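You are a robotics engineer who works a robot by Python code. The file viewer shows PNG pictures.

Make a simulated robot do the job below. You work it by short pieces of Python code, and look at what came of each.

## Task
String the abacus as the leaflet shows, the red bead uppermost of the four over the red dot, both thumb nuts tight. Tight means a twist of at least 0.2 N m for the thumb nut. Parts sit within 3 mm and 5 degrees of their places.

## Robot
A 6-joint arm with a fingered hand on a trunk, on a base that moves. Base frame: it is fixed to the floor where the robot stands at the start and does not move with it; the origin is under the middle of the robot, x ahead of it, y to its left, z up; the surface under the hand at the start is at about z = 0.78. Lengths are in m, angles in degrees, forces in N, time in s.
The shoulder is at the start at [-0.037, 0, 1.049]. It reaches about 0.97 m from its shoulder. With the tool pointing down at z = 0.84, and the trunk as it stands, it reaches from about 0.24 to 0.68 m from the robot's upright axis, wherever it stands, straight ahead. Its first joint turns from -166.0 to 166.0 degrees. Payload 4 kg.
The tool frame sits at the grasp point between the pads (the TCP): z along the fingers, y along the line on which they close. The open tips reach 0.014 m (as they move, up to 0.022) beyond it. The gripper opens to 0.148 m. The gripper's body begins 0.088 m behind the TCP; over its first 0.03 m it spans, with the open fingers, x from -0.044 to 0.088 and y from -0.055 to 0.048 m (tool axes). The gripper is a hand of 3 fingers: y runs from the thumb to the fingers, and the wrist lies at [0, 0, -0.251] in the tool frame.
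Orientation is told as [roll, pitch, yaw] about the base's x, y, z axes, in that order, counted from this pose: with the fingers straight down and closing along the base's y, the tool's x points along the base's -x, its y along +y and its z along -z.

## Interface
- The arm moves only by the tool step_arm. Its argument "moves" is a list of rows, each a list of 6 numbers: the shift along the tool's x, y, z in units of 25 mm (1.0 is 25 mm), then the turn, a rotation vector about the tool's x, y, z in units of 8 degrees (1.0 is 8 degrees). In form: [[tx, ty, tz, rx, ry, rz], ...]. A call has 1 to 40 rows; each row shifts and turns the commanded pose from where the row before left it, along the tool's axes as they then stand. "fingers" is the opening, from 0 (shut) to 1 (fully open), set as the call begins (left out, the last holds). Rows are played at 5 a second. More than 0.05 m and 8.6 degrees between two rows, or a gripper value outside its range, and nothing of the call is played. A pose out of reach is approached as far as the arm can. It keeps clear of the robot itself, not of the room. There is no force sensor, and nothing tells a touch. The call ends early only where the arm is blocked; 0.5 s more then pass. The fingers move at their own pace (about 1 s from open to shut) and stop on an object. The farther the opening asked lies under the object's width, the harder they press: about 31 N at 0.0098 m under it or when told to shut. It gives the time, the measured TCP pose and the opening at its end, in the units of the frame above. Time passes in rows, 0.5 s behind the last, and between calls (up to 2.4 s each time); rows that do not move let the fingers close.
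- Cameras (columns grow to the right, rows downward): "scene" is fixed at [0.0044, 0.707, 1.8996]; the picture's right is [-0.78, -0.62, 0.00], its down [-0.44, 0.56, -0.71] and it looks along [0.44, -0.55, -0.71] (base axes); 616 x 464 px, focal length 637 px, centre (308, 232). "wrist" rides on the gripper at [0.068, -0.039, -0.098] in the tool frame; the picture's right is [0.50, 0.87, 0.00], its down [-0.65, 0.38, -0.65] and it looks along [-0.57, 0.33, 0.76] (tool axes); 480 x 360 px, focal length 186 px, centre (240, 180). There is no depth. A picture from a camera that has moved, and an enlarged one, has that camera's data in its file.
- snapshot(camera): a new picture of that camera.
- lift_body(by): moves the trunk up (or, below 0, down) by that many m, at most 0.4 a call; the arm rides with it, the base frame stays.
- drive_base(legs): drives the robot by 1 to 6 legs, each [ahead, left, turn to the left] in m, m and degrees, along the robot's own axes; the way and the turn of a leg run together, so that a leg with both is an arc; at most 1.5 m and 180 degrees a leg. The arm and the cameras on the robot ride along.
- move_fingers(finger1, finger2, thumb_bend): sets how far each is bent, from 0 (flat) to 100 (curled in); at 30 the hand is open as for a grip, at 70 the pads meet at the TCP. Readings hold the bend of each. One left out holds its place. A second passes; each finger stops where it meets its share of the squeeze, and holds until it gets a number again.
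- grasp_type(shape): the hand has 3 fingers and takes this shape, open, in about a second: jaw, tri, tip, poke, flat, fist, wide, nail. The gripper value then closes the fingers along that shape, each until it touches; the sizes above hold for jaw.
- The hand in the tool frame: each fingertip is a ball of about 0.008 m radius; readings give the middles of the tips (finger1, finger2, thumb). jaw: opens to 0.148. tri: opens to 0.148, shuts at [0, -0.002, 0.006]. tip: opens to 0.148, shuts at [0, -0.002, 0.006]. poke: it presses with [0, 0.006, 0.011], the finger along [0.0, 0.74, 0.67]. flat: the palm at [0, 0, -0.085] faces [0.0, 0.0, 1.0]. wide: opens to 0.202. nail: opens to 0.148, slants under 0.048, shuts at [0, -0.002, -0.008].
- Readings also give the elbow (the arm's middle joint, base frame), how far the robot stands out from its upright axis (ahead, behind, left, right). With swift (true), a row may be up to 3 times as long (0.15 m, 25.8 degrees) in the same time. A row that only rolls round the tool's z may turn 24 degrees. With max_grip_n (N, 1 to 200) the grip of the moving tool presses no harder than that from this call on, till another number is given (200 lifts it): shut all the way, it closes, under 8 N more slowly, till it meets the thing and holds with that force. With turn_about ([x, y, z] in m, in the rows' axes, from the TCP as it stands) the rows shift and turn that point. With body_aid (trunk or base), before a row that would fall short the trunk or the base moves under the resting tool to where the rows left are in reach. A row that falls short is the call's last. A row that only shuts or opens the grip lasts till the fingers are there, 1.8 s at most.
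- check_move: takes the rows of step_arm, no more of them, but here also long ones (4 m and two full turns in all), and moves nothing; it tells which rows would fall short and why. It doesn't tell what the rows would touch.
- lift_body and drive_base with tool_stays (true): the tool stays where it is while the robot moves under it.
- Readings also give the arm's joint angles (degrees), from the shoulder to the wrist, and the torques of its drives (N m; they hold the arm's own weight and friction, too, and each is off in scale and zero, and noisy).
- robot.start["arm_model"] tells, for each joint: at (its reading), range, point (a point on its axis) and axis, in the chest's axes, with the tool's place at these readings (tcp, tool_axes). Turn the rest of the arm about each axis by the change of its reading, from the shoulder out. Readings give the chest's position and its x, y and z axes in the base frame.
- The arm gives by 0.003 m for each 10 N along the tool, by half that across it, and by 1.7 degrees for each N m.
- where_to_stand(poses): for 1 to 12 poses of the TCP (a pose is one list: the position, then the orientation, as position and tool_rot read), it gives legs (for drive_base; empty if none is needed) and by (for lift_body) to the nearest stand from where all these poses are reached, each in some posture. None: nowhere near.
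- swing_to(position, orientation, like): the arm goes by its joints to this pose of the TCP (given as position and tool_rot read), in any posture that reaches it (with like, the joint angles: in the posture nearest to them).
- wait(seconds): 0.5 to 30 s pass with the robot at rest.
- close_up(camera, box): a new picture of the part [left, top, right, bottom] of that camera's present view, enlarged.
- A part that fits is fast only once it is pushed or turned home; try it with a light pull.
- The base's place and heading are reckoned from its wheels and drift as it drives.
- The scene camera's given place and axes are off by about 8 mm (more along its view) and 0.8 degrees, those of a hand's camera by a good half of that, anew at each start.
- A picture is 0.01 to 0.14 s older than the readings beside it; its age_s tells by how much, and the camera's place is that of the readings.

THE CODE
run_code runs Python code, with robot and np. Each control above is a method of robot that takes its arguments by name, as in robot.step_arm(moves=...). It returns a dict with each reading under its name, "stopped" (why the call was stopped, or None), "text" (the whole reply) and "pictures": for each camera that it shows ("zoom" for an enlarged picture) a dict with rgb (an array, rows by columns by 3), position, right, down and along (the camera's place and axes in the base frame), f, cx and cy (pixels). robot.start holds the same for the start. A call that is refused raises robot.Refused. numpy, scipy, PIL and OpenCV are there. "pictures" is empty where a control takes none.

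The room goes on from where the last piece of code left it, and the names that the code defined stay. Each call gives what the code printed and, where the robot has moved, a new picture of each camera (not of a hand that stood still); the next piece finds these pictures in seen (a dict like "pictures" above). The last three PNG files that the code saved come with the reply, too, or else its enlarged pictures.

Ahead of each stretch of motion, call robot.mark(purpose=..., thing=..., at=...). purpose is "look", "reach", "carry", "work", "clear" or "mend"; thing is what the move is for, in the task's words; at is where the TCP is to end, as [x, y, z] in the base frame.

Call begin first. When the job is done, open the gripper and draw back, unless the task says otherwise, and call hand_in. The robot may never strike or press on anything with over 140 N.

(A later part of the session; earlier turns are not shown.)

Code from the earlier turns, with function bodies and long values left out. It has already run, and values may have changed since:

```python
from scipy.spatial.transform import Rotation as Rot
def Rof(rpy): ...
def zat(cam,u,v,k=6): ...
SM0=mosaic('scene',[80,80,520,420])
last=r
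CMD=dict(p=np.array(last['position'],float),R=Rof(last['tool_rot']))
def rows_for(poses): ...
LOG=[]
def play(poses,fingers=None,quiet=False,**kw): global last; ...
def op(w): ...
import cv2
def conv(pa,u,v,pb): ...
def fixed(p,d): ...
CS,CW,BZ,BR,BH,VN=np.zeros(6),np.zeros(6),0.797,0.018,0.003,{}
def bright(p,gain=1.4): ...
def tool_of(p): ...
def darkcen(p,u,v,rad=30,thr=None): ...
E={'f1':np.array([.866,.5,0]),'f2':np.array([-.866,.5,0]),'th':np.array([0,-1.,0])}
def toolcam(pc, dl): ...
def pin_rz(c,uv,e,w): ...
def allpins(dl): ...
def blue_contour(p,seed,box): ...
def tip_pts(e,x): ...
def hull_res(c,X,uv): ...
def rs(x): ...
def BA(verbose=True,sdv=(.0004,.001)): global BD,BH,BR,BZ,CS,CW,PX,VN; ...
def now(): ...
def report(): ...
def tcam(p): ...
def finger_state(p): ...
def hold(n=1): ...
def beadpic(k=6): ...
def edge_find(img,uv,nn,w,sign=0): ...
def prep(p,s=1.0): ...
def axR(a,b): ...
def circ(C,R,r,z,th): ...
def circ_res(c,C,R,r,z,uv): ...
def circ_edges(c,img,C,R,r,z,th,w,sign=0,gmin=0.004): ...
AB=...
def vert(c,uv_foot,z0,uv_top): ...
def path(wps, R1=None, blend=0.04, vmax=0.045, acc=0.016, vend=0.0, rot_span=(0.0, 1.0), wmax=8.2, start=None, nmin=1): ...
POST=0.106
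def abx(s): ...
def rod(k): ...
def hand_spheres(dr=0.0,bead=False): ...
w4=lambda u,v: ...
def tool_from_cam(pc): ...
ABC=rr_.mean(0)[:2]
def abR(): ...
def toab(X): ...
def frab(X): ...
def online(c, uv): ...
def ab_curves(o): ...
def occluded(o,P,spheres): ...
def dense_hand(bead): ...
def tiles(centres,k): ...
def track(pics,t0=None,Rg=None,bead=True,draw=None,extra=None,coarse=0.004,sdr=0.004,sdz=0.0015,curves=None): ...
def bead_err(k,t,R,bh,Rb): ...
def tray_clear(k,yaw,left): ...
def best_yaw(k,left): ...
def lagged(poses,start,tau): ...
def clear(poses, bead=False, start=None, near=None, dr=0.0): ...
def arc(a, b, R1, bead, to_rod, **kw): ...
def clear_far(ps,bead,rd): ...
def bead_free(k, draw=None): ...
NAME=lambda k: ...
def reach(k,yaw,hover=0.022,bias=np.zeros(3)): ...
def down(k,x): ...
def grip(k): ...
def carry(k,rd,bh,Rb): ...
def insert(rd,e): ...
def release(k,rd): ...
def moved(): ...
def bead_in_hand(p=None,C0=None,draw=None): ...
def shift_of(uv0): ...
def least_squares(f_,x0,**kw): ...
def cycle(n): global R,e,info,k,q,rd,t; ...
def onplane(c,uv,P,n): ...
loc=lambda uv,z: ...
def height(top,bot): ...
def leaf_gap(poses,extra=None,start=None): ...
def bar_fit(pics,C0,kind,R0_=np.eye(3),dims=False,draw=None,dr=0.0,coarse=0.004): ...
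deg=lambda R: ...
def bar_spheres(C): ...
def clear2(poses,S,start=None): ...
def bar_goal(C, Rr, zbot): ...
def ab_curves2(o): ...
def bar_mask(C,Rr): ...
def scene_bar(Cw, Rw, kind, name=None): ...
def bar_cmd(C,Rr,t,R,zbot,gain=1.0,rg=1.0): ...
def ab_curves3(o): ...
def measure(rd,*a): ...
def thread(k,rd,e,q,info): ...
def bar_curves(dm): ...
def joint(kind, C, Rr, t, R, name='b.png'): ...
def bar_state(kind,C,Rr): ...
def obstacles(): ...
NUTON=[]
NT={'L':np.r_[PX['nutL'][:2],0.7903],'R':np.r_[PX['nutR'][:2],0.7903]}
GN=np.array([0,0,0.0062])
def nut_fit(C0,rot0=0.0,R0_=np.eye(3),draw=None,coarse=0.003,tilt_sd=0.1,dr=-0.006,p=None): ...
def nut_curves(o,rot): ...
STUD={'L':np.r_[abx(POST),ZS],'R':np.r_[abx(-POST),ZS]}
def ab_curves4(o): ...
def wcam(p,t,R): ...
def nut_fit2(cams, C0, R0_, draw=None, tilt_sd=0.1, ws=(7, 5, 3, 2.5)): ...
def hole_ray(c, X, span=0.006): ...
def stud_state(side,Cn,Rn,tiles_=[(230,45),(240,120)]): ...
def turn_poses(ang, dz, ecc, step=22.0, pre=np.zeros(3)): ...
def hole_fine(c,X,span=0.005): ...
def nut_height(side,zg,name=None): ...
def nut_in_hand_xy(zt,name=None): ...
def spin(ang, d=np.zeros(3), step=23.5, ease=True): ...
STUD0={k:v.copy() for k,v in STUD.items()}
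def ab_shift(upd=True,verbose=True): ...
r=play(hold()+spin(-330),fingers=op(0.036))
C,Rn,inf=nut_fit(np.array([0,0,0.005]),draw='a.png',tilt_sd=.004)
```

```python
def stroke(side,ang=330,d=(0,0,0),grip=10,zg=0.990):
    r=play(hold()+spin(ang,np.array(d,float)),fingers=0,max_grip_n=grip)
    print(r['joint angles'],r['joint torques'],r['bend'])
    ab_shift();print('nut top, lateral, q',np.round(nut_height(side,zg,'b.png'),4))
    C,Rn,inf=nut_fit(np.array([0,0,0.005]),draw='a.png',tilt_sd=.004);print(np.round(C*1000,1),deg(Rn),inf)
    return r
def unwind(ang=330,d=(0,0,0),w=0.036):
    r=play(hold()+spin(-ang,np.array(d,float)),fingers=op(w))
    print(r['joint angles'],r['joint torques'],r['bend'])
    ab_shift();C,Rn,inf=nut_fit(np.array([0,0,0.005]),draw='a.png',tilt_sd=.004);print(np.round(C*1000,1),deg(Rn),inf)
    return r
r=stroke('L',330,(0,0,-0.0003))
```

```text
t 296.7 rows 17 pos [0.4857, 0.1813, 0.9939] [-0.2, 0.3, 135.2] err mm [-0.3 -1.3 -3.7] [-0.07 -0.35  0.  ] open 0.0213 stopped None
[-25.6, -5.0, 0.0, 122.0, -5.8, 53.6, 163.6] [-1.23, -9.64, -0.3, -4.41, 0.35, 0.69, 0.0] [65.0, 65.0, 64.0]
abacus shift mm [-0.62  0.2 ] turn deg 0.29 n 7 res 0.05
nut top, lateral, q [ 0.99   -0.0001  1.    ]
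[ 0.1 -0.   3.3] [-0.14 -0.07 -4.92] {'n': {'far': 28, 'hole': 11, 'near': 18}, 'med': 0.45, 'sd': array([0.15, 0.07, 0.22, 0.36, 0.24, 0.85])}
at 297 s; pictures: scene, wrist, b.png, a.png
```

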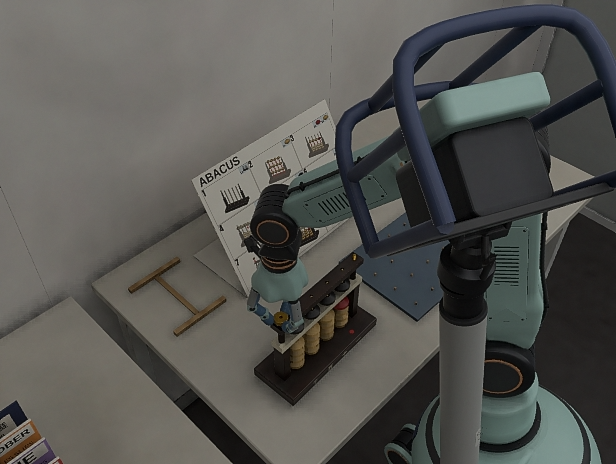

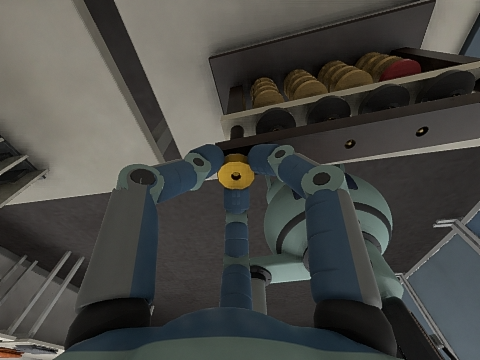

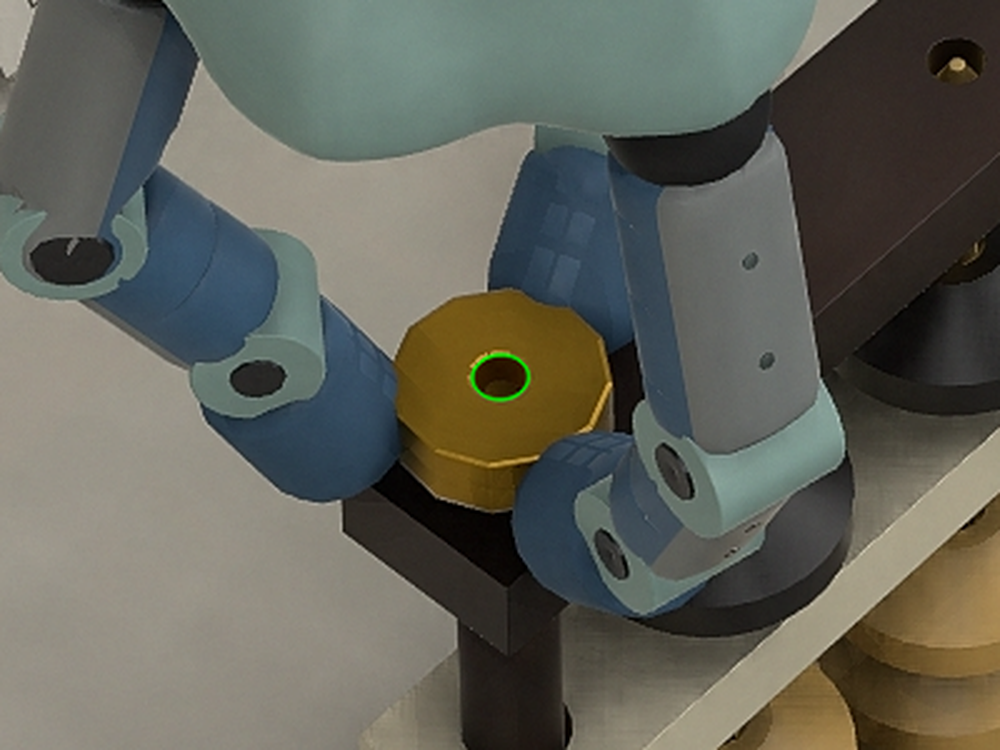

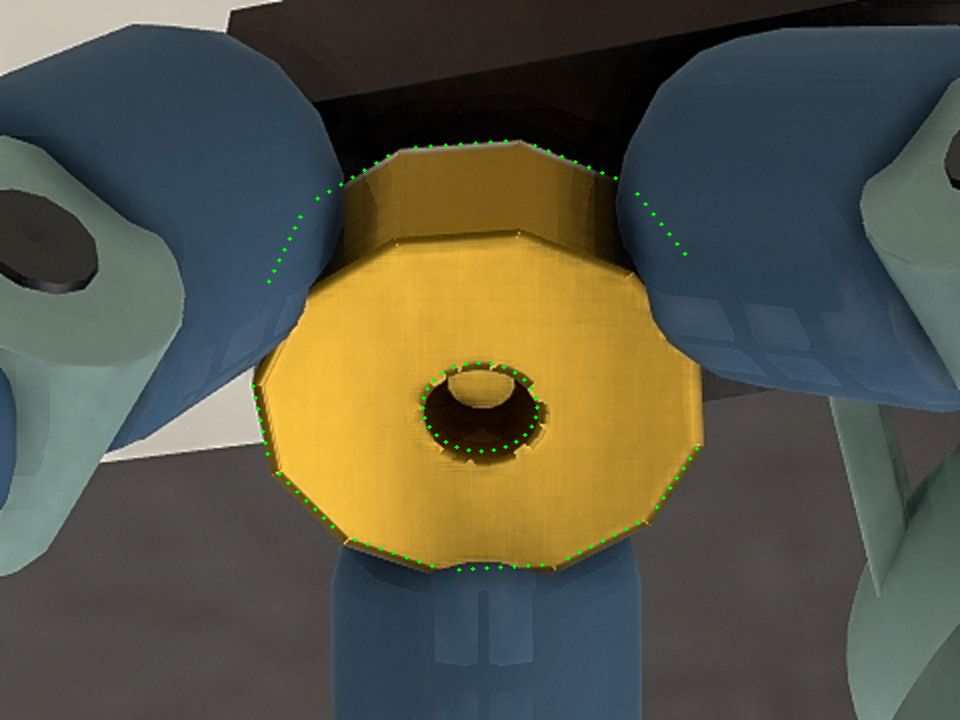

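```python
r=unwind(330)
r=stroke('L',330,(0,0,-0.0002),zg=0.989)
```

```text
t 301.2 rows 17 pos [0.4852, 0.1821, 0.9938] [0.1, 0.1, 105.5] err mm [-0.8 -0.5 -3.8] [-0.12  0.07  0.3 ] open 0.0367 stopped None
[-25.6, -4.8, 0.0, 121.7, -5.8, 54.1, -166.7] [-1.31, -9.34, -0.02, -5.97, -0.11, -0.01, 0.02] [60.0, 60.0, 60.0]
abacus shift mm [-0.62  0.2 ] turn deg 0.29 n 7 res 0.05
[ 0.5 -0.6  3.8] [-3.28  0.52 -6.14] {'n': {'far': 35, 'hole': 15, 'near': 34}, 'med': 0.42, 'sd': array([0.14, 0.08, 0.23, 0.6 , 0.51, 0.78])}
t 305.9 rows 17 pos [0.4847, 0.1813, 0.9933] [-0.2, 0.4, 135.0] err mm [-1.3 -1.3 -4.1] [-0.14 -0.42 -0.2 ] open 0.0208 stopped None
[-25.7, -5.0, 0.0, 122.0, -5.9, 53.6, 164.0] [-0.71, -10.9, -0.39, -5.66, -0.23, 0.51, 0.04] [65.0, 65.0, 65.0]
abacus shift mm [-0.63  0.2 ] turn deg 0.29 n 7 res 0.05
nut top, lateral, q [ 0.989 -0.     1.   ]
[0.9 0.3 4.3] [-0.13 -0.09 -4.63] {'n': {'far': 29, 'hole': 12, 'near': 18}, 'med': 0.34, 'sd': array([0.14, 0.07, 0.21, 0.31, 0.25, 0.88])}
at 306 s; pictures: scene, wrist, b.png, a.png
```

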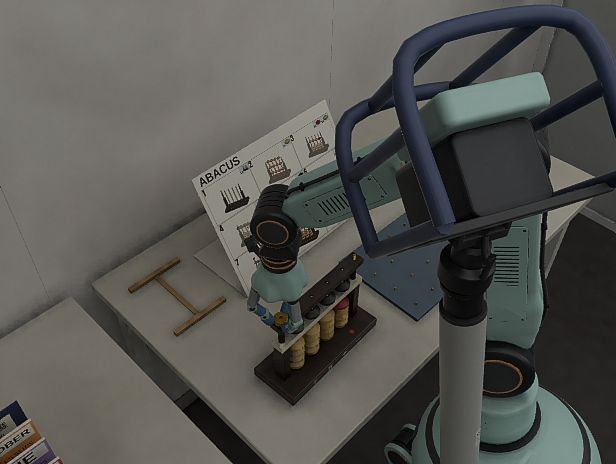

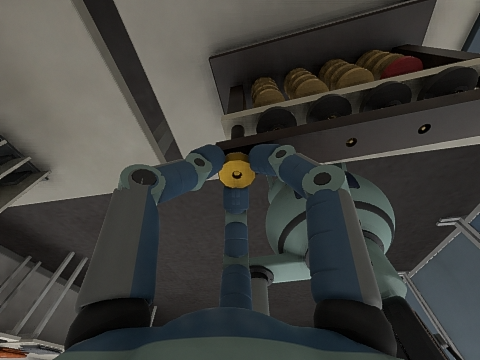

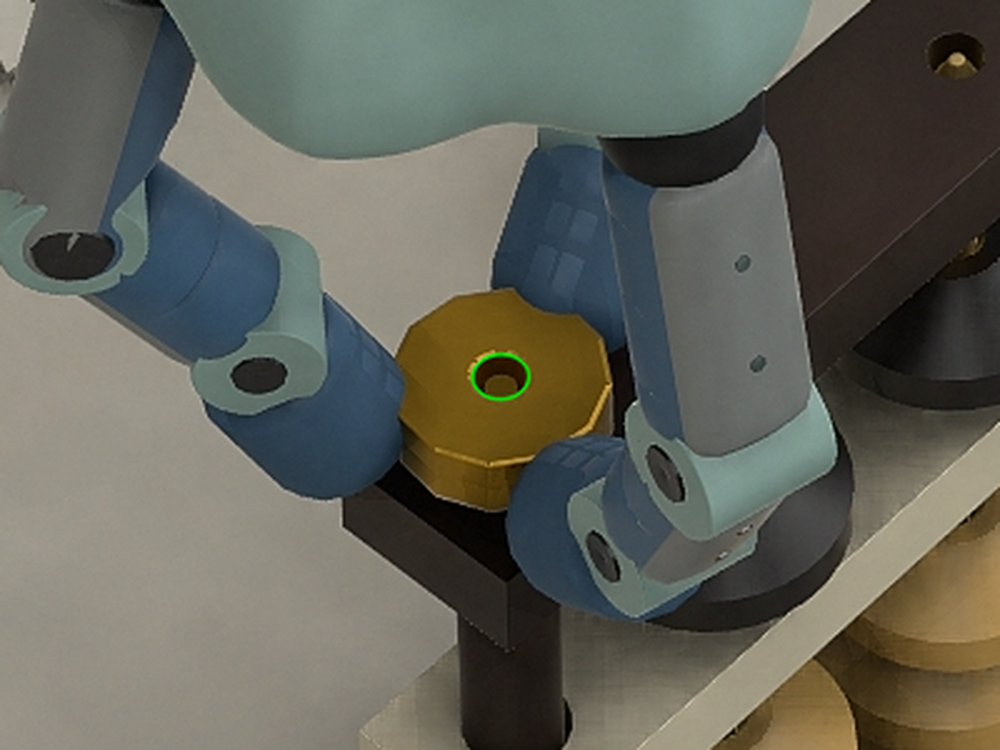

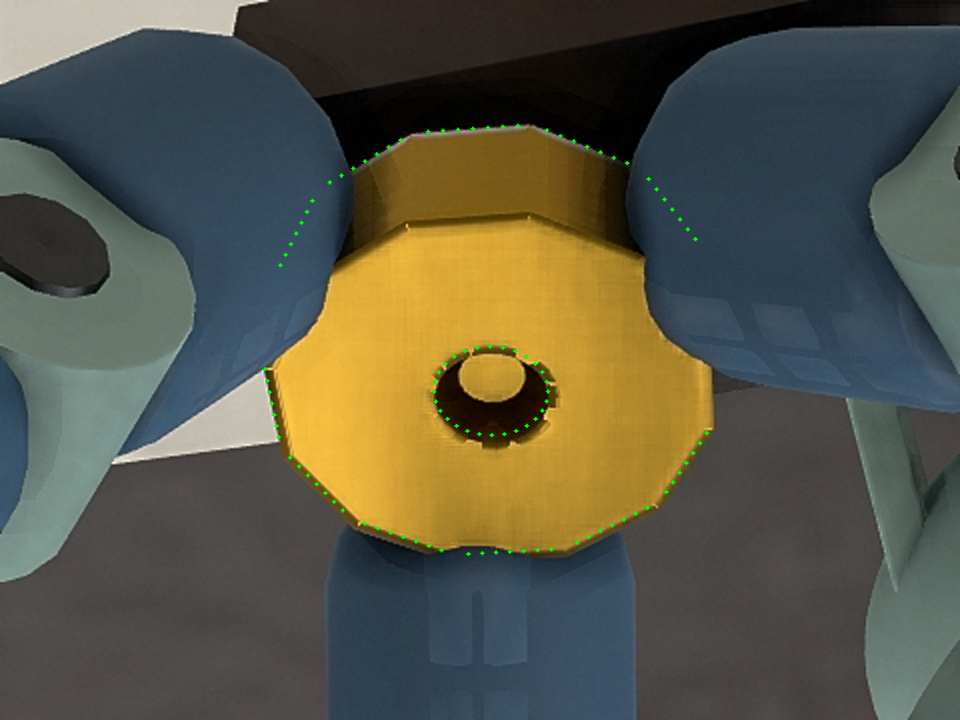

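```python
r=unwind(330)
r=stroke('L',330,(0,0,-0.0002),grip=8,zg=0.988)
```

```text
t 310.3 rows 17 pos [0.4866, 0.183, 0.994] [0.1, 0.0, 105.5] err mm [ 0.6  0.4 -3.4] [-0.03  0.1   0.3 ] open 0.0366 stopped None
[-25.5, -4.8, 0.0, 121.7, -5.6, 54.1, -166.9] [-1.22, -9.6, -0.61, -5.49, -0.05, -0.22, 0.04] [61.0, 60.0, 60.0]
abacus shift mm [-0.63  0.2 ] turn deg 0.29 n 7 res 0.05
[ 0.4 -0.7  3.9] [-2.76  1.38 -6.22] {'n': {'far': 38, 'hole': 13, 'near': 32}, 'med': 0.45, 'sd': array([0.13, 0.08, 0.22, 0.64, 0.47, 0.73])}
t 315.0 rows 17 pos [0.4844, 0.1824, 0.9941] [-0.1, 0.0, 135.5] err mm [-1.6 -0.2 -3.1] [ 0.07 -0.07  0.3 ] open 0.0207 stopped None
[-25.4, -4.8, 0.0, 121.8, -5.5, 53.8, 162.9] [-0.87, -10.7, -0.24, -6.66, 0.17, -0.02, 0.06] [65.0, 65.0, 65.0]
abacus shift mm [-0.65  0.2 ] turn deg 0.3 n 7 res 0.06
nut top, lateral, q [ 0.9881 -0.      1.    ]
[ 0.4 -0.3  5. ] [-0.15  0.   -6.86] {'n': {'far': 30, 'hole': 10, 'near': 17}, 'med': 0.43, 'sd': array([0.14, 0.08, 0.21, 0.36, 0.21, 0.88])}
at 315 s; pictures: scene, wrist, b.png, a.png
```

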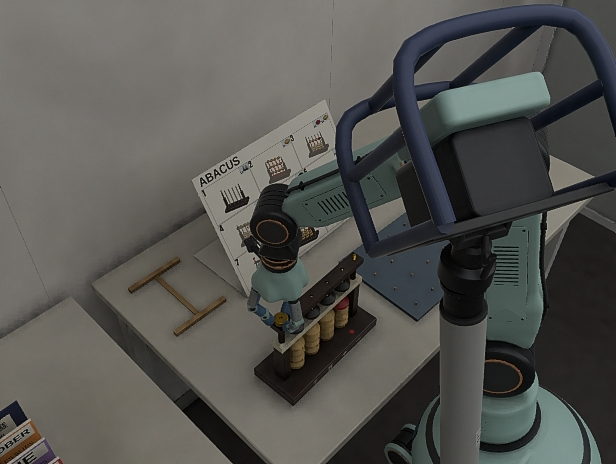

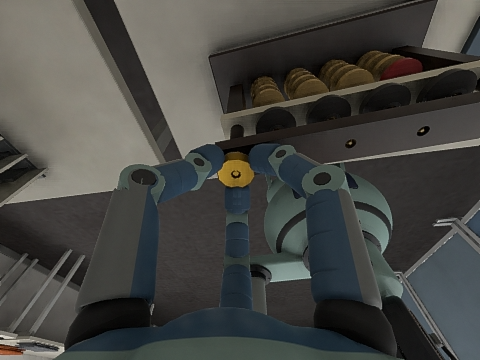

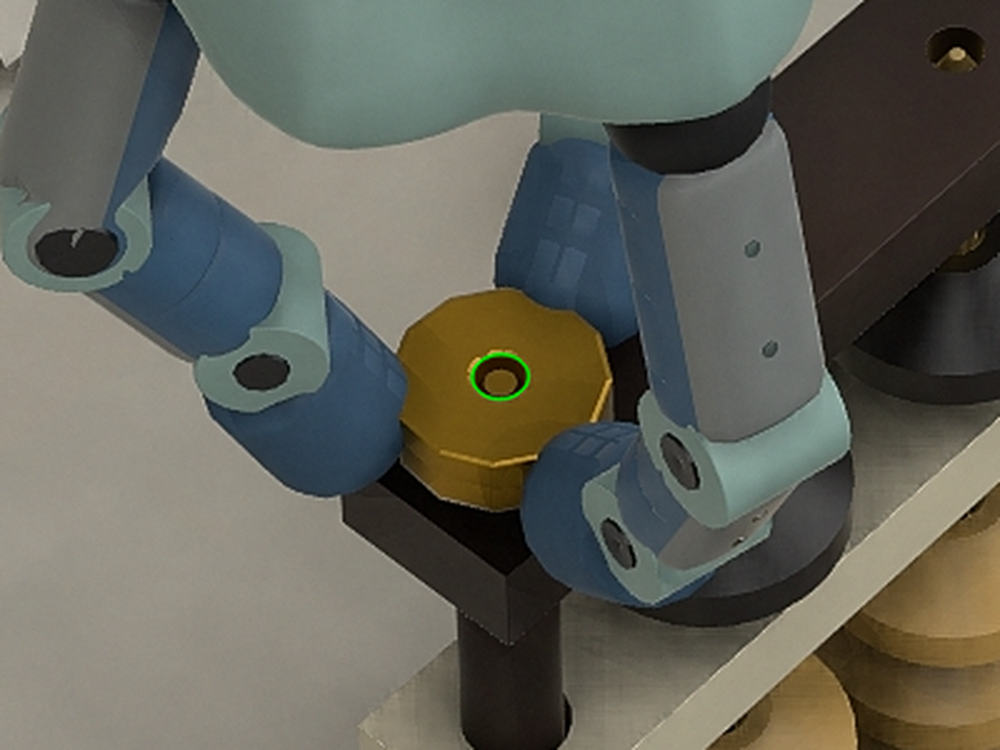

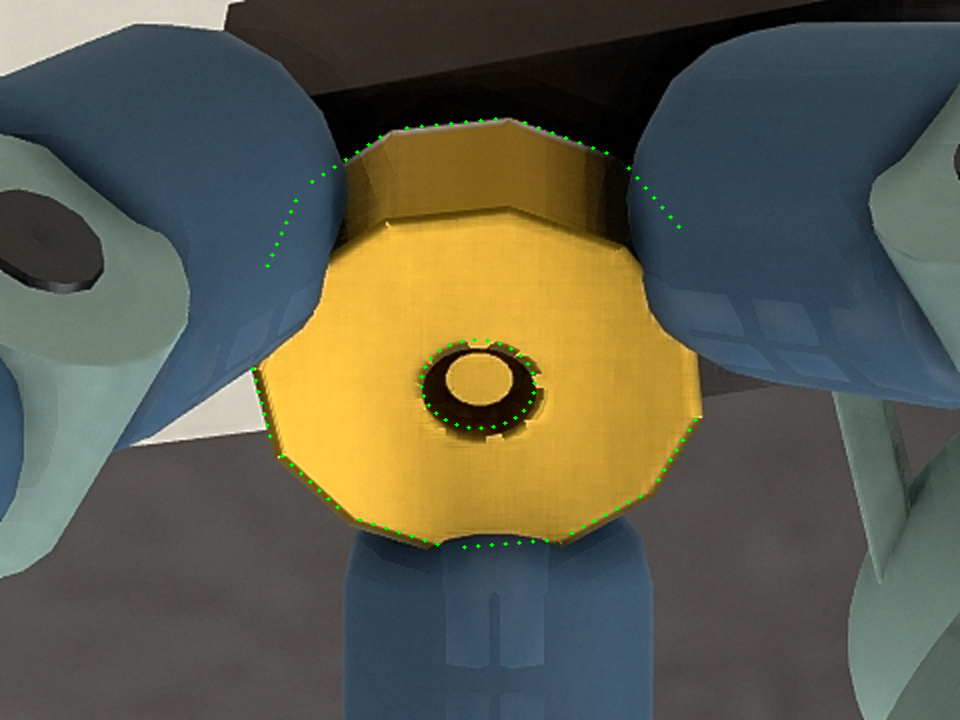

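```python
r=unwind(270,(0,0,-0.0005))
x0=ab_shift(verbose=False);tot=0
for k in range(8):
    r=play((hold() if k==0 else [])+spin(30),fingers=0,max_grip_n=8,quiet=True);tot+=30
    x=ab_shift(verbose=False);tq=r['joint torques'][6];yw=Rot.from_matrix(Rof(r['tool_rot'])@CMD['R'].T).as_rotvec(degrees=True)[2]
    print(tot,'tq',tq,'yaw lag',round(yw,2),'abacus turn',round(np.degrees(x[2]-x0[2]),2),np.round((x-x0)[:2]*1000,2),r['bend'],r['position'],r['clock'])
    if abs(tq)>0.11 or abs(np.degrees(x[2]-x0[2]))>0.4: break
print('nut top, lateral, q',np.round(nut_height('L',0.9875,'b.png'),4))
C,Rn,inf=nut_fit(np.array([0,0,0.005]),draw='a.png',tilt_sd=.004);print(np.round(C*1000,1),deg(Rn),inf)
```

```text
t 318.8 rows 14 pos [0.4839, 0.1841, 0.9939] [-0.1, -0.2, 45.6] err mm [-2.1  1.5 -2.8] [ 0.07 -0.21  0.4 ] open 0.0369 stopped None
[-25.5, -5.2, 0.0, 122.0, -5.5, 53.7, -107.1] [-1.57, -9.19, -0.17, -5.83, -0.01, -0.08, 0.05] [60.0, 60.0, 60.0]
abacus shift mm [-0.65  0.2 ] turn deg 0.3 n 7 res 0.06
[-0.  -0.   4.9] [-0.09 -1.23 -7.76] {'n': {'far': 34, 'hole': 17, 'near': 35}, 'med': 0.3, 'sd': array([0.1 , 0.07, 0.18, 0.26, 0.5 , 0.63])}
30 tq 0.0 yaw lag 0.2 abacus turn -0.0 [-0.  0.] [65.0, 64.0, 63.0] [0.4856, 0.1829, 0.9938] 320.6
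60 tq -0.03 yaw lag 0.5 abacus turn -0.0 [ 0. -0.] [65.0, 64.0, 63.0] [0.4859, 0.1835, 0.9939] 321.4
90 tq 0.02 yaw lag 0.2 abacus turn -0.0 [0. 0.] [65.0, 64.0, 63.0] [0.4863, 0.1837, 0.994] 322.1
120 tq 0.04 yaw lag 0.3 abacus turn 0.01 [-0.02 -0.02] [65.0, 64.0, 63.0] [0.4865, 0.184, 0.9937] 322.9
150 tq 0.04 yaw lag 0.2 abacus turn 0.17 [-0.33 -0.09] [65.0, 65.0, 63.0] [0.4866, 0.1835, 0.9938] 323.7
180 tq 0.12 yaw lag 0.5 abacus turn 0.17 [-0.33 -0.09] [65.0, 65.0, 63.0] [0.4867, 0.1812, 0.9938] 324.5
nut top, lateral, q [0.9818 0.0019 0.    ]
[ 0.3 -1.1  5.7] [ 0.02 -0.02 14.53] {'n': {'far': 16, 'hole': 11, 'near': 14}, 'med': 0.44, 'sd': array([0.17, 0.08, 0.24, 0.22, 0.23, 1.09])}
at 325 s; pictures: scene, wrist, b.png, a.png
```

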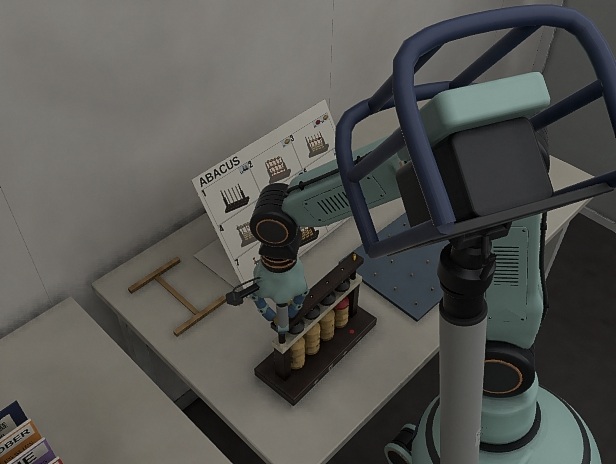

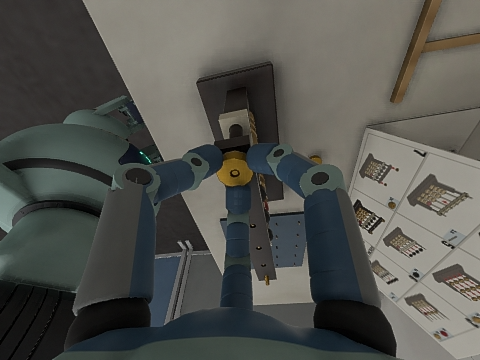

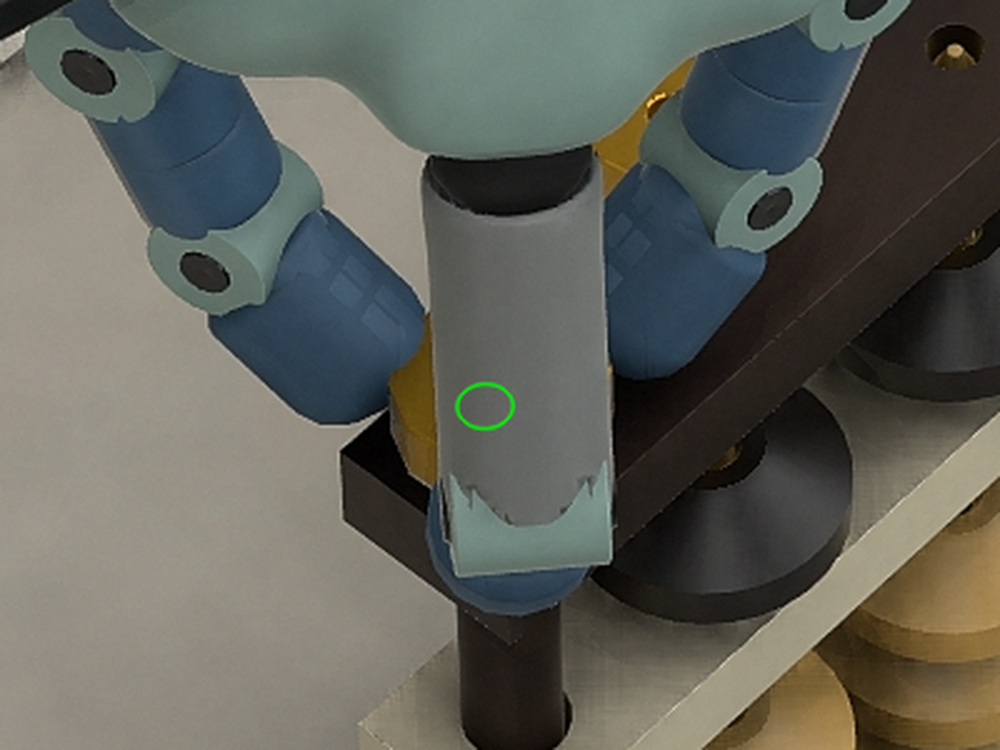

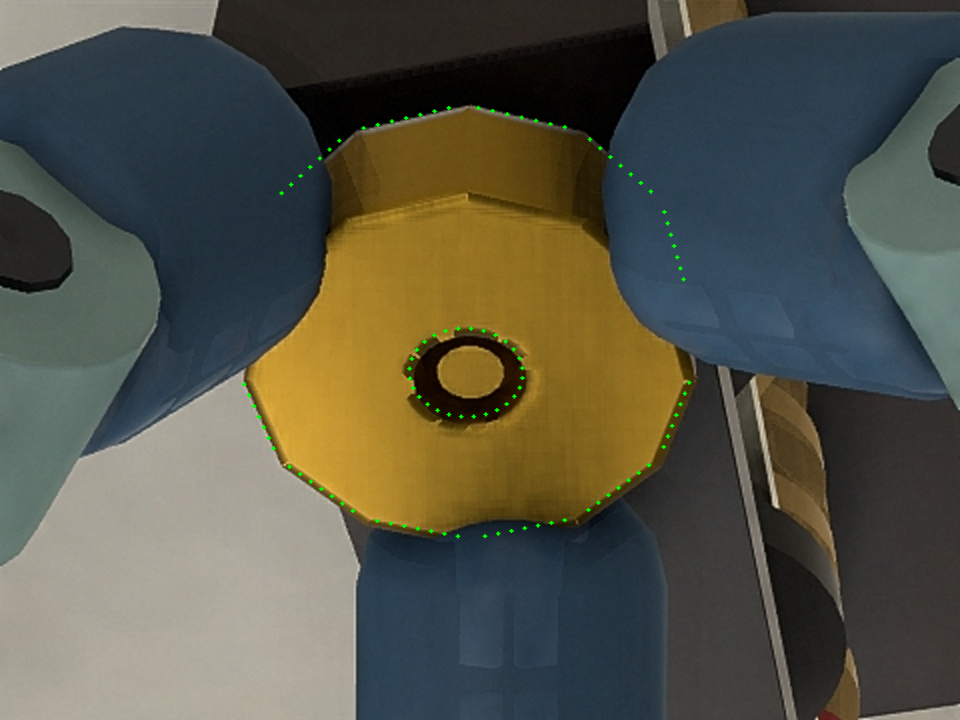

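```python
def tighten(step,grip,n,target=0.35,first_hold=True,d=(0,0,0)):
    x0=ab_shift(verbose=False);tot=0
    for k in range(n):
        r=play((hold() if k==0 and first_hold else [])+spin(step,np.array(d,float)*(k==0)),fingers=0,max_grip_n=grip,quiet=True);tot+=step
        x=ab_shift(verbose=False);tq=r['joint torques'][6];yw=Rot.from_matrix(Rof(r['tool_rot'])@CMD['R'].T).as_rotvec(degrees=True)[2]
        C,Rn,inf=nut_fit(np.array([0,0,0.0055]),draw='a.png',tilt_sd=.004,coarse=.0015)
        print(tot,'tq',tq,'yaw lag',round(yw,2),'abacus turn',round(np.degrees(x[2]-x0[2]),2),np.round((x-x0)[:2]*1000,2),r['bend'],r['position'],'j7',r['joint angles'][6],'nut',np.round(C*1000,1),deg(Rn)[2],inf['med'])
        if abs(tq)>target or abs(np.degrees(x[2]-x0[2]))>1.0: break
    return r
r=tighten(12,20,2)
```

```text
12 tq 0.13 yaw lag 0.5 abacus turn -0.0 [0.01 0.  ] [66.0, 66.0, 63.0] [0.4855, 0.1816, 0.9926] j7 84.8 nut [ 1.3 -1.2  4.4] -13.95 0.43
24 tq 0.17 yaw lag 0.6 abacus turn 0.0 [-0.  0.] [66.0, 66.0, 63.0] [0.4855, 0.1812, 0.9925] j7 96.6 nut [ 1.5 -1.4  4.4] -17.11 0.36
at 326 s; pictures: scene, wrist, a.png
```

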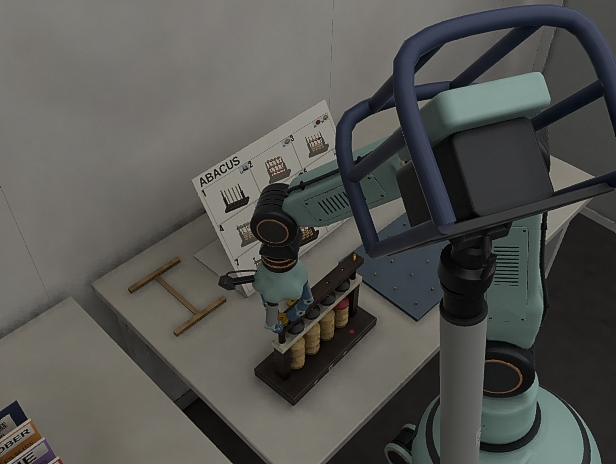

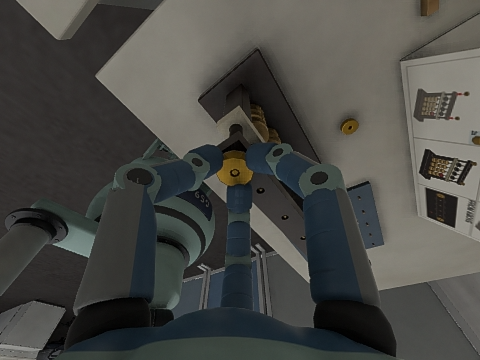

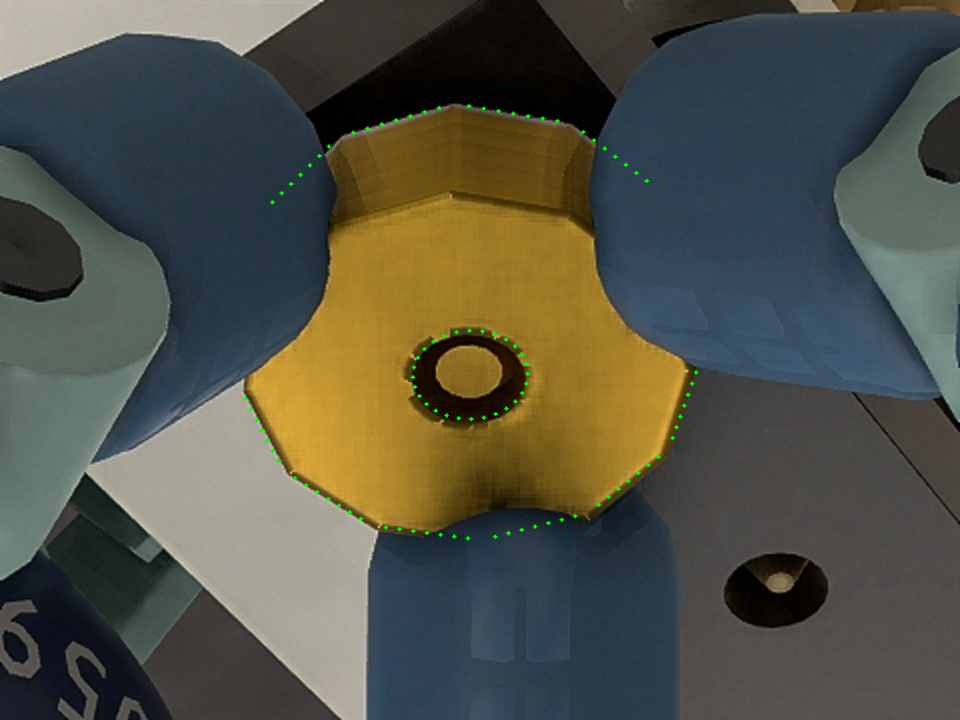

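```python
r=tighten(18,25,3,target=0.33,first_hold=False)
```

```text
18 tq 0.31 yaw lag 0.7 abacus turn 0.0 [-0.  0.] [65.0, 66.0, 63.0] [0.4843, 0.1818, 0.9939] j7 114.5 nut [ 1.2 -1.2  5.4] 7.19 0.53
36 tq 0.4 yaw lag 0.6 abacus turn -0.48 [0.72 0.08] [65.0, 67.0, 63.0] [0.4849, 0.1823, 0.9942] j7 132.6 nut [ 3.7 -0.5  3.5] -3.15 0.58
at 327 s; pictures: scene, wrist, a.png
```

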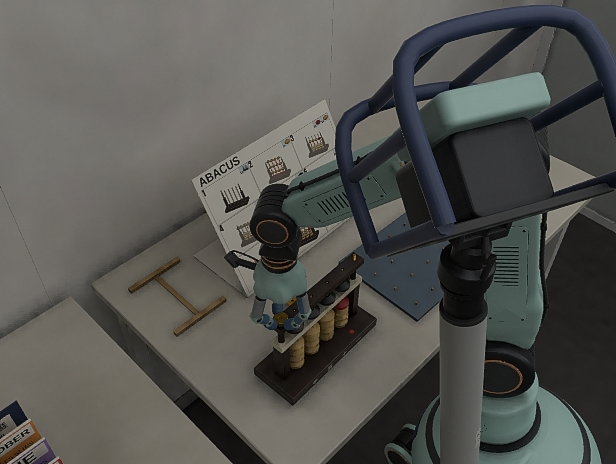

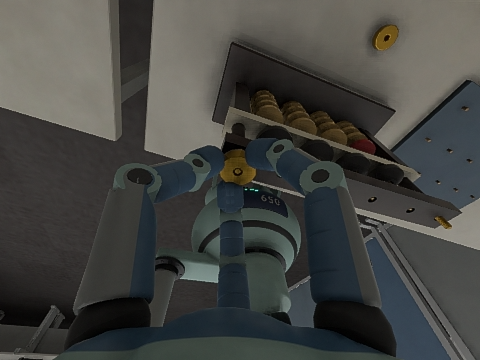

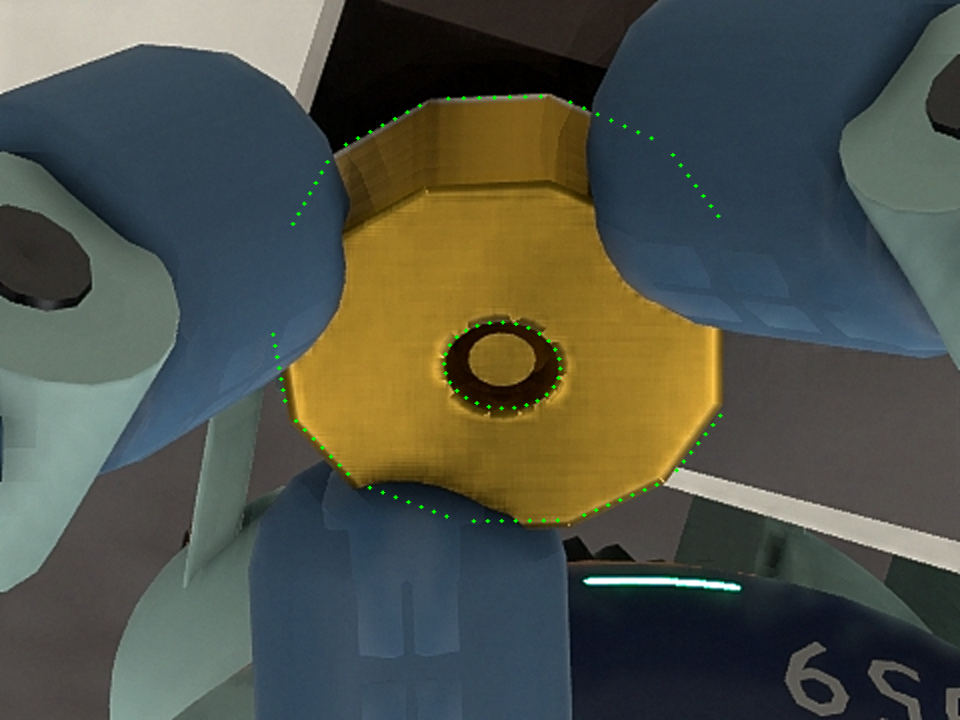

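```python
print(NT,GN,NUTON,POST,CMD['p'],last['tool_rot'])
print('nut top',np.round(nut_height('L',0.9875,'b.png'),4))
for i,(p,R,r) in enumerate(LOG[-32:]): print(len(LOG)-32+i,np.round(p,4),r['position'],r['tool_rot'],r['opening'],r['joint angles'][6],r['clock'])
```

```text
{'L': array([0.6141, 0.1418, 0.7903]), 'R': array([0.6011, 0.0185, 0.7903])} [0.     0.     0.0062] [] 0.106 [0.486  0.1826 0.9967] [-0.1, 0.1, 165.8]
nut top [ 0.9877 -0.0001  1.    ]
124 [0.4935 0.0728 1.0074] [0.4932, 0.0711, 1.0064] [-3.9, 3.4, -96.1] 0.031 6.8 257.8
125 [0.4944 0.0721 1.0051] [0.4941, 0.0713, 1.0038] [-3.5, 5.7, -96.5] 0.0315 3.4 258.5
126 [0.4939 0.0722 0.9946] [0.4942, 0.0719, 0.9932] [-3.8, 6.1, -96.5] 0.0315 2.5 259.8
127 [0.4941 0.0725 0.9762] [0.4949, 0.0727, 0.9743] [-3.8, 6.1, -96.5] 0.0319 2.1 261.1
128 [0.4941 0.0725 0.9762] [0.4948, 0.0719, 0.9732] [-3.8, 6.1, -96.5] 0.0605 2.0 262.4
129 [0.6141 0.1418 0.8215] [0.6145, 0.1394, 0.8196] [-0.1, 0.0, 32.7] 0.0602 -107.1 267.2
130 [0.6137 0.1431 0.7976] [0.6137, 0.1431, 0.7971] [-0.1, 0.0, 32.6] 0.037 -106.5 268.4
131 [0.6137 0.1431 0.7976] [0.6136, 0.1431, 0.7975] [-0.1, 0.0, 32.6] 0.0214 -106.5 269.6
132 [0.4871 0.1844 1.0097] [0.4893, 0.1846, 1.007] [-0.3, 0.2, 50.1] 0.0229 -111.1 272.8
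133 [0.4849 0.1836 1.0051] [0.4848, 0.1834, 1.0032] [-0.3, 0.1, 50.1] 0.0229 -111.1 274.2
134 [0.486  0.1826 1.0039] [0.4864, 0.1822, 1.0009] [0.2, 0.3, 140.0] 0.0224 158.8 277.6
135 [0.486  0.1826 1.0039] [0.4867, 0.1822, 1.0011] [0.2, 0.2, 140.2] 0.0362 158.5 278.6
136 [0.486  0.1826 0.9989] [0.485, 0.1841, 0.9955] [0.0, 0.0, 105.4] 0.0363 -167.1 282.0
137 [0.486  0.1826 0.9989] [0.4853, 0.1839, 0.9955] [0.0, 0.0, 105.3] 0.023 -167.0 284.1
138 [0.486  0.1826 0.9979] [0.4838, 0.1816, 0.9941] [0.0, 0.2, 135.5] 0.023 163.2 287.7
139 [0.486  0.1826 0.9979] [0.4848, 0.1827, 0.9948] [-0.2, 0.0, 105.7] 0.0366 -167.1 292.1
140 [0.486  0.1826 0.9976] [0.4857, 0.1813, 0.9939] [-0.2, 0.3, 135.2] 0.0213 163.6 296.7
141 [0.486  0.1826 0.9976] [0.4852, 0.1821, 0.9938] [0.1, 0.1, 105.5] 0.0367 -166.7 301.2
142 [0.486  0.1826 0.9974] [0.4847, 0.1813, 0.9933] [-0.2, 0.4, 135.0] 0.0208 164.0 305.9
143 [0.486  0.1826 0.9974] [0.4866, 0.183, 0.994] [0.1, 0.0, 105.5] 0.0366 -166.9 310.3
144 [0.486  0.1826 0.9972] [0.4844, 0.1824, 0.9941] [-0.1, 0.0, 135.5] 0.0207 162.9 315.0
145 [0.486  0.1826 0.9967] [0.4839, 0.1841, 0.9939] [-0.1, -0.2, 45.6] 0.0369 -107.1 318.8
146 [0.486  0.1826 0.9967] [0.4856, 0.1829, 0.9938] [0.0, -0.2, 15.4] 0.0234 -77.0 320.6
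147 [0.486  0.1826 0.9967] [0.4859, 0.1835, 0.9939] [0.2, -0.1, -14.3] 0.0234 -47.3 321.4
148 [0.486  0.1826 0.9967] [0.4863, 0.1837, 0.994] [0.3, 0.0, -44.6] 0.0238 -17.0 322.1
149 [0.486  0.1826 0.9967] [0.4865, 0.184, 0.9937] [0.2, 0.0, -74.5] 0.0238 12.8 322.9
150 [0.486  0.1826 0.9967] [0.4866, 0.1835, 0.9938] [0.0, 0.0, -104.6] 0.0238 43.2 323.7
151 [0.486  0.1826 0.9967] [0.4867, 0.1812, 0.9938] [0.1, 0.0, -134.3] 0.0236 72.7 324.5
152 [0.486  0.1826 0.9967] [0.4855, 0.1816, 0.9926] [0.0, 0.1, -146.3] 0.0226 84.8 325.3
153 [0.486  0.1826 0.9967] [0.4855, 0.1812, 0.9925] [0.0, 0.1, -158.2] 0.0226 96.6 325.9
154 [0.486  0.1826 0.9967] [0.4843, 0.1818, 0.9939] [0.0, 0.0, -176.1] 0.0226 114.5 326.6
155 [0.486  0.1826 0.9967] [0.4849, 0.1823, 0.9942] [-0.1, 0.1, 165.8] 0.0231 132.6 327.3
at 327 s; pictures: b.png
```

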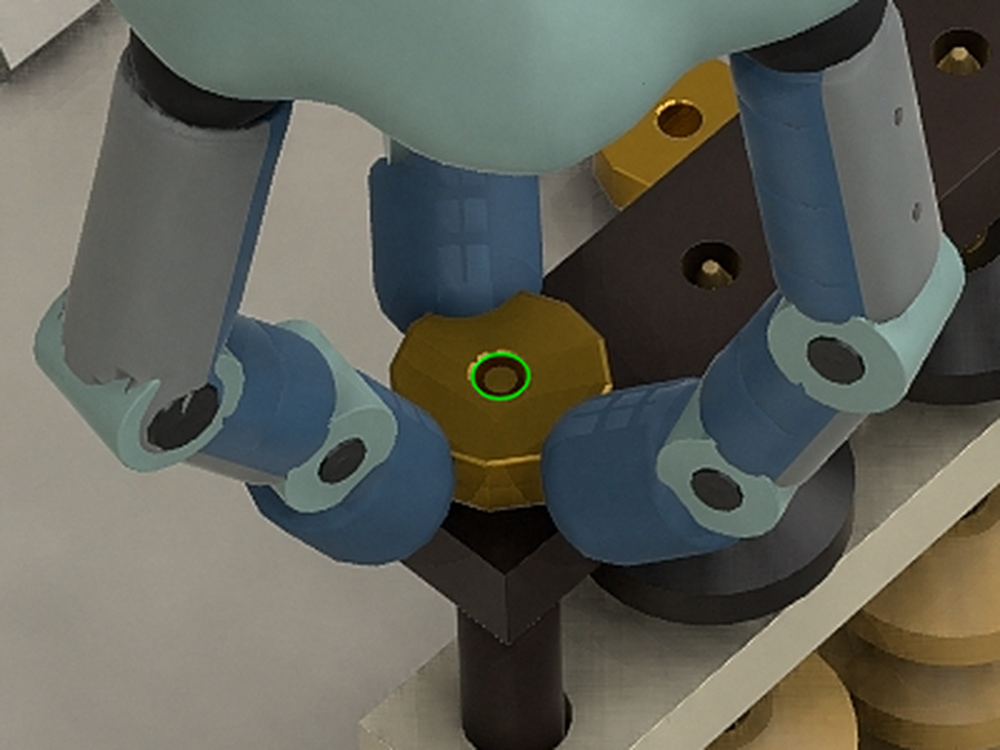

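```python
NUTON.append((POST,0.0))
def pathz(wps,dyaw,blend,vmax=0.04,acc=0.014,rot_span=(0,1),wmax=8.2,start=None,ease=0.15):
    # like path, but the turn is dyaw about the vertical (any size)
    p_,R0_=start or (CMD['p'],CMD['R'])
    base=path(wps,None,blend,vmax,acc,start=(p_,R0_),nmin=400)
    X=np.vstack([p_,[q for q,_ in base]]);s=np.r_[0,np.cumsum(np.linalg.norm(np.diff(X,axis=0),axis=1))];s/=s[-1];t=np.linspace(0,1,401)
    n0=len(path(wps,None,blend,vmax,acc,start=(p_,R0_)));ta,tb=np.interp(rot_span,s,t)
    n=max(n0,int(np.ceil(abs(dyaw)/wmax/(tb-ta))))
    fr=np.arange(1,n+1)/n;u=np.clip((fr-ta)/(tb-ta),0,1)
    return [(np.array([np.interp(a,t,X[:,j]) for j in range(3)]),Rot.from_euler('z',dyaw*b,degrees=True).as_matrix()@R0_) for a,b in zip(fr,u)]
yaw0=np.degrees(np.arctan2(CMD['R'][1,1],CMD['R'][0,1]))-90;yaw0%=360;print(yaw0)
HOV=NT['R']+[0,0,0.0062+0.025]
S=hand_spheres(-0.004)
for yw in(218,248,278,398):
    ps=pathz([CMD['p']+[0,0,.045],[0.592,0.03,1.03],[HOV[0],HOV[1],0.93],HOV],yw-yaw0,[.03,.08,.05],rot_span=(0.04,0.8))
    st=ps[4]
    print(yw,len(ps),clear2(ps[5:],S,start=st),leaf_gap(ps))
    G=(NT['R']+[0,0,.0072],ps[-1][1]);print('   at grip',clear2([G],S,start=ps[-1]),leaf_gap([G],start=ps[-1]))
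    tg=STUD['R']+[0,0,.005+.013+.0062]
    for y2 in(395,410):
        p2=pathz([[HOV[0],HOV[1],0.93],[0.57,0.005,1.04],tg+[0,0,.028],tg],y2-yw,[.05,.08,.025],rot_span=(0.12,0.92),start=G)
        print('   back',y2,len(p2),clear2(p2[:-4],hand_spheres(-0.009),start=G),leaf_gap(p2,start=G))
print(E)
```

```text
165.20000000000005
218 14 (0.0363, 'base', 0, array([0.601, 0.018, 0.822])) (0.0419, 2, array([0.601, 0.018, 0.822]))
   at grip (0.0283, 'base', 0, array([0.601, 0.018, 0.798])) (0.0302, 2, array([0.601, 0.018, 0.798]))
   back 395 35 (0.0228, 'stud', 0, array([ 0.478, -0.028,  1.023])) (0.0302, 2, array([0.601, 0.018, 0.798]))
   back 410 38 (0.0215, 'stud', 0, array([ 0.478, -0.028,  1.021])) (0.0302, 2, array([0.601, 0.018, 0.798]))
248 17 (0.0263, 'base', 0, array([0.601, 0.018, 0.822])) (0.0517, 1, array([0.601, 0.018, 0.822]))
   at grip (0.0153, 'base', 0, array([0.601, 0.018, 0.798])) (0.0402, 2, array([0.601, 0.018, 0.798]))
   back 395 30 (0.0193, 'base', 0.16, array([0.601, 0.018, 0.798])) (0.0402, 2, array([0.601, 0.018, 0.798]))
   back 410 33 (0.0193, 'base', 0.16, array([0.601, 0.018, 0.798])) (0.0402, 2, array([0.601, 0.018, 0.798]))
278 23 (0.0253, 'base', 0, array([0.601, 0.018, 0.822])) (0.0559, 8, array([0.601, 0.018, 0.822]))
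   at grip (0.0139, 'base', 0, array([0.601, 0.018, 0.798])) (0.0456, 8, array([0.601, 0.018, 0.798]))
   back 395 24 (0.0162, 'bar', 0, array([0.601, 0.018, 0.886])) (0.0456, 8, array([0.601, 0.018, 0.798]))
   back 410 27 (0.0155, 'bar', 0.16, array([0.601, 0.018, 0.888])) (0.0456, 8, array([0.601, 0.018, 0.798]))
398 46 (0.0106, 'nut', 0.16, array([0.486, 0.183, 1.011])) (0.0559, 15, array([0.601, 0.018, 0.822]))
   at grip (0.0139, 'base', 0, array([0.601, 0.018, 0.798])) (0.0456, 15, array([0.601, 0.018, 0.798]))
   back 395 12 (0.0176, 'base', 0, array([0.601, 0.018, 0.798])) (0.0456, 15, array([0.601, 0.018, 0.798]))
   back 410 12 (0.0176, 'base', 0, array([0.601, 0.018, 0.798])) (0.0456, 15, array([0.601, 0.018, 0.798]))
{'f1': array([0.866, 0.5  , 0.   ]), 'f2': array([-0.866,  0.5  ,  0.   ]), 'th': array([ 0., -1.,  0.])}
at 327 s; pictures: none, as the robot has not moved
```

```python
robot.mark(purpose='clear',thing='left thumb nut',at=[float(x) for x in CMD['p']+[0,0,.03]])
r=play(hold(),fingers=op(0.040))
print(r['joint torques'],r['bend']);ab_shift()
ps=pathz([CMD['p']+[0,0,.048],[0.592,0.03,1.035],[HOV[0],HOV[1],0.93],HOV],248-yaw0,[.03,.08,.05],rot_span=(0.05,0.85))
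print(len(ps),clear2(ps[3:],hand_spheres(-0.004),start=ps[2]),leaf_gap(ps))
print(np.round([p for p,_ in ps[:6]],4))
print(robot.check_move(moves=rows_for(ps))['text'])
print('nut top',np.round(nut_height('L',0.9875,'b.png'),4))
```

```text
t 328.6 rows 1 pos [0.4849, 0.1819, 0.9965] [0.0, 0.0, 165.2] err mm [-1.1 -0.7 -0.2] [ 0.  0. -0.] open 0.0387 stopped None
[-1.31, -9.66, -0.31, -5.91, -0.01, -0.17, 0.02] [59.0, 59.0, 60.0]
abacus shift mm [-0.17  0.05] turn deg -0.1 n 7 res 0.27
16 (0.0263, 'base', 0, array([0.601, 0.018, 0.822])) (0.0517, 1, array([0.601, 0.018, 0.822]))
[[0.486  0.1826 1.0015]
 [0.486  0.1826 1.016 ]
 [0.4909 0.1755 1.0377]
 [0.5087 0.15   1.0426]
 [0.5276 0.1227 1.0409]
 [0.5465 0.0955 1.0392]]
every row is in reach
fingertips at the last pose, as now bent (base frame): [[0.623, 0.036, 0.814], [0.604, -0.009, 0.814], [0.575, 0.028, 0.814]]
nut top [0.9877 0.     1.    ]
at 329 s; pictures: scene, wrist, b.png
```

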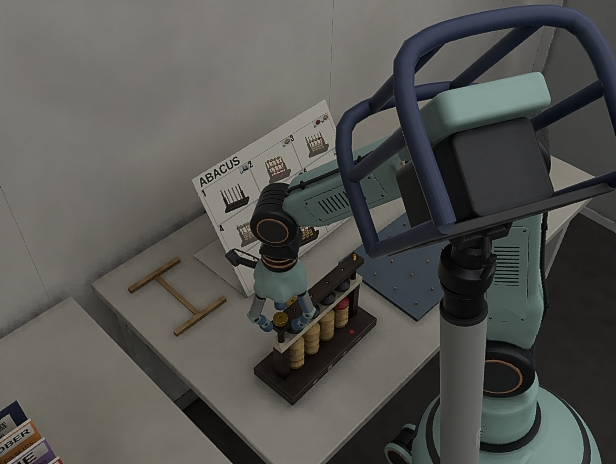

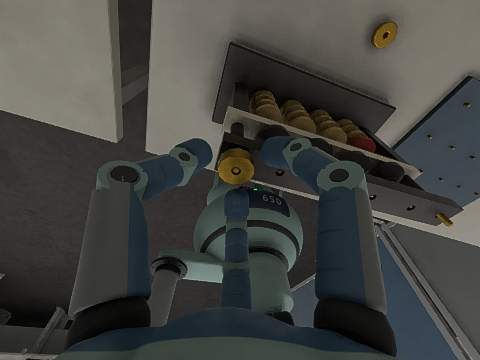

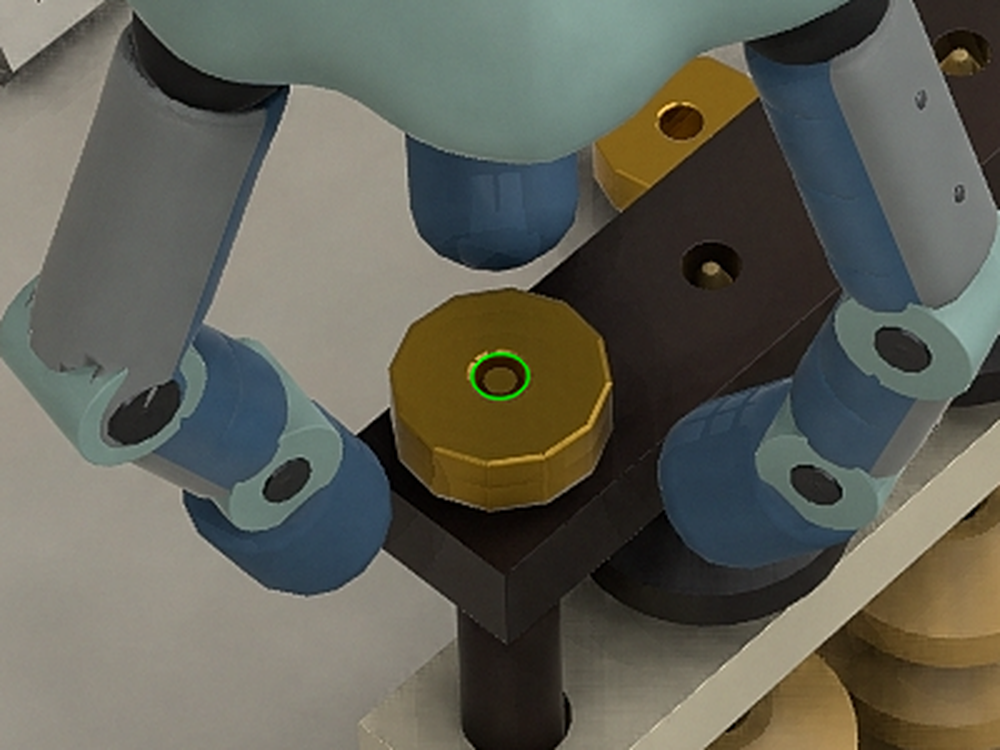

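```python
robot.mark(purpose='reach',thing='right thumb nut',at=[float(x) for x in NT['R']+[0,0,.0072]])
ps=pathz([CMD['p']+[0,0,.052],[0.592,0.03,1.04],[HOV[0],HOV[1],0.93],HOV],248-yaw0,[(.022,.03),.08,.05],acc=(0.012,0.012),rot_span=(0.06,0.85))
print(np.round([p for p,_ in ps[:5]],4))
r=play(ps);print(r['joint angles'],r['bend'])
C,Rn,inf=nut_fit(GN+[0,0,.025],draw='a.png',tilt_sd=.004,coarse=.005);print(np.round(C*1000,1),deg(Rn),inf)
ab_shift();print('nut top',np.round(nut_height('L',0.9875,'b.png'),4))
```

```text
[[0.486  0.1826 1.0008]
 [0.486  0.1826 1.013 ]
 [0.4865 0.1819 1.0333]
 [0.4993 0.1634 1.0473]
 [0.5181 0.1364 1.0461]]
t 332.4 rows 17 pos [0.6013, 0.0176, 0.8214] [0.2, -0.1, -112.1] err mm [ 0.2 -0.9 -0.1] [-0.17 -0.15 -0.1 ] open 0.0388 stopped None
[2.7, 22.8, 0.0, 114.2, 0.5, 32.6, 19.1] [59.0, 59.0, 60.0]
[ 0.1  1.2 28.7] [ 0.11 -0.02 -0.08] {'n': {'far': 49, 'hole': 20, 'near': 28}, 'med': 0.45, 'sd': array([0.12, 0.08, 0.21, 0.29, 0.22, 0.76])}
abacus shift mm [-0.17  0.06] turn deg -0.1 n 7 res 0.28
nut top [ 0.9877 -0.      1.    ]
at 332 s; pictures: scene, wrist, a.png, b.png
```

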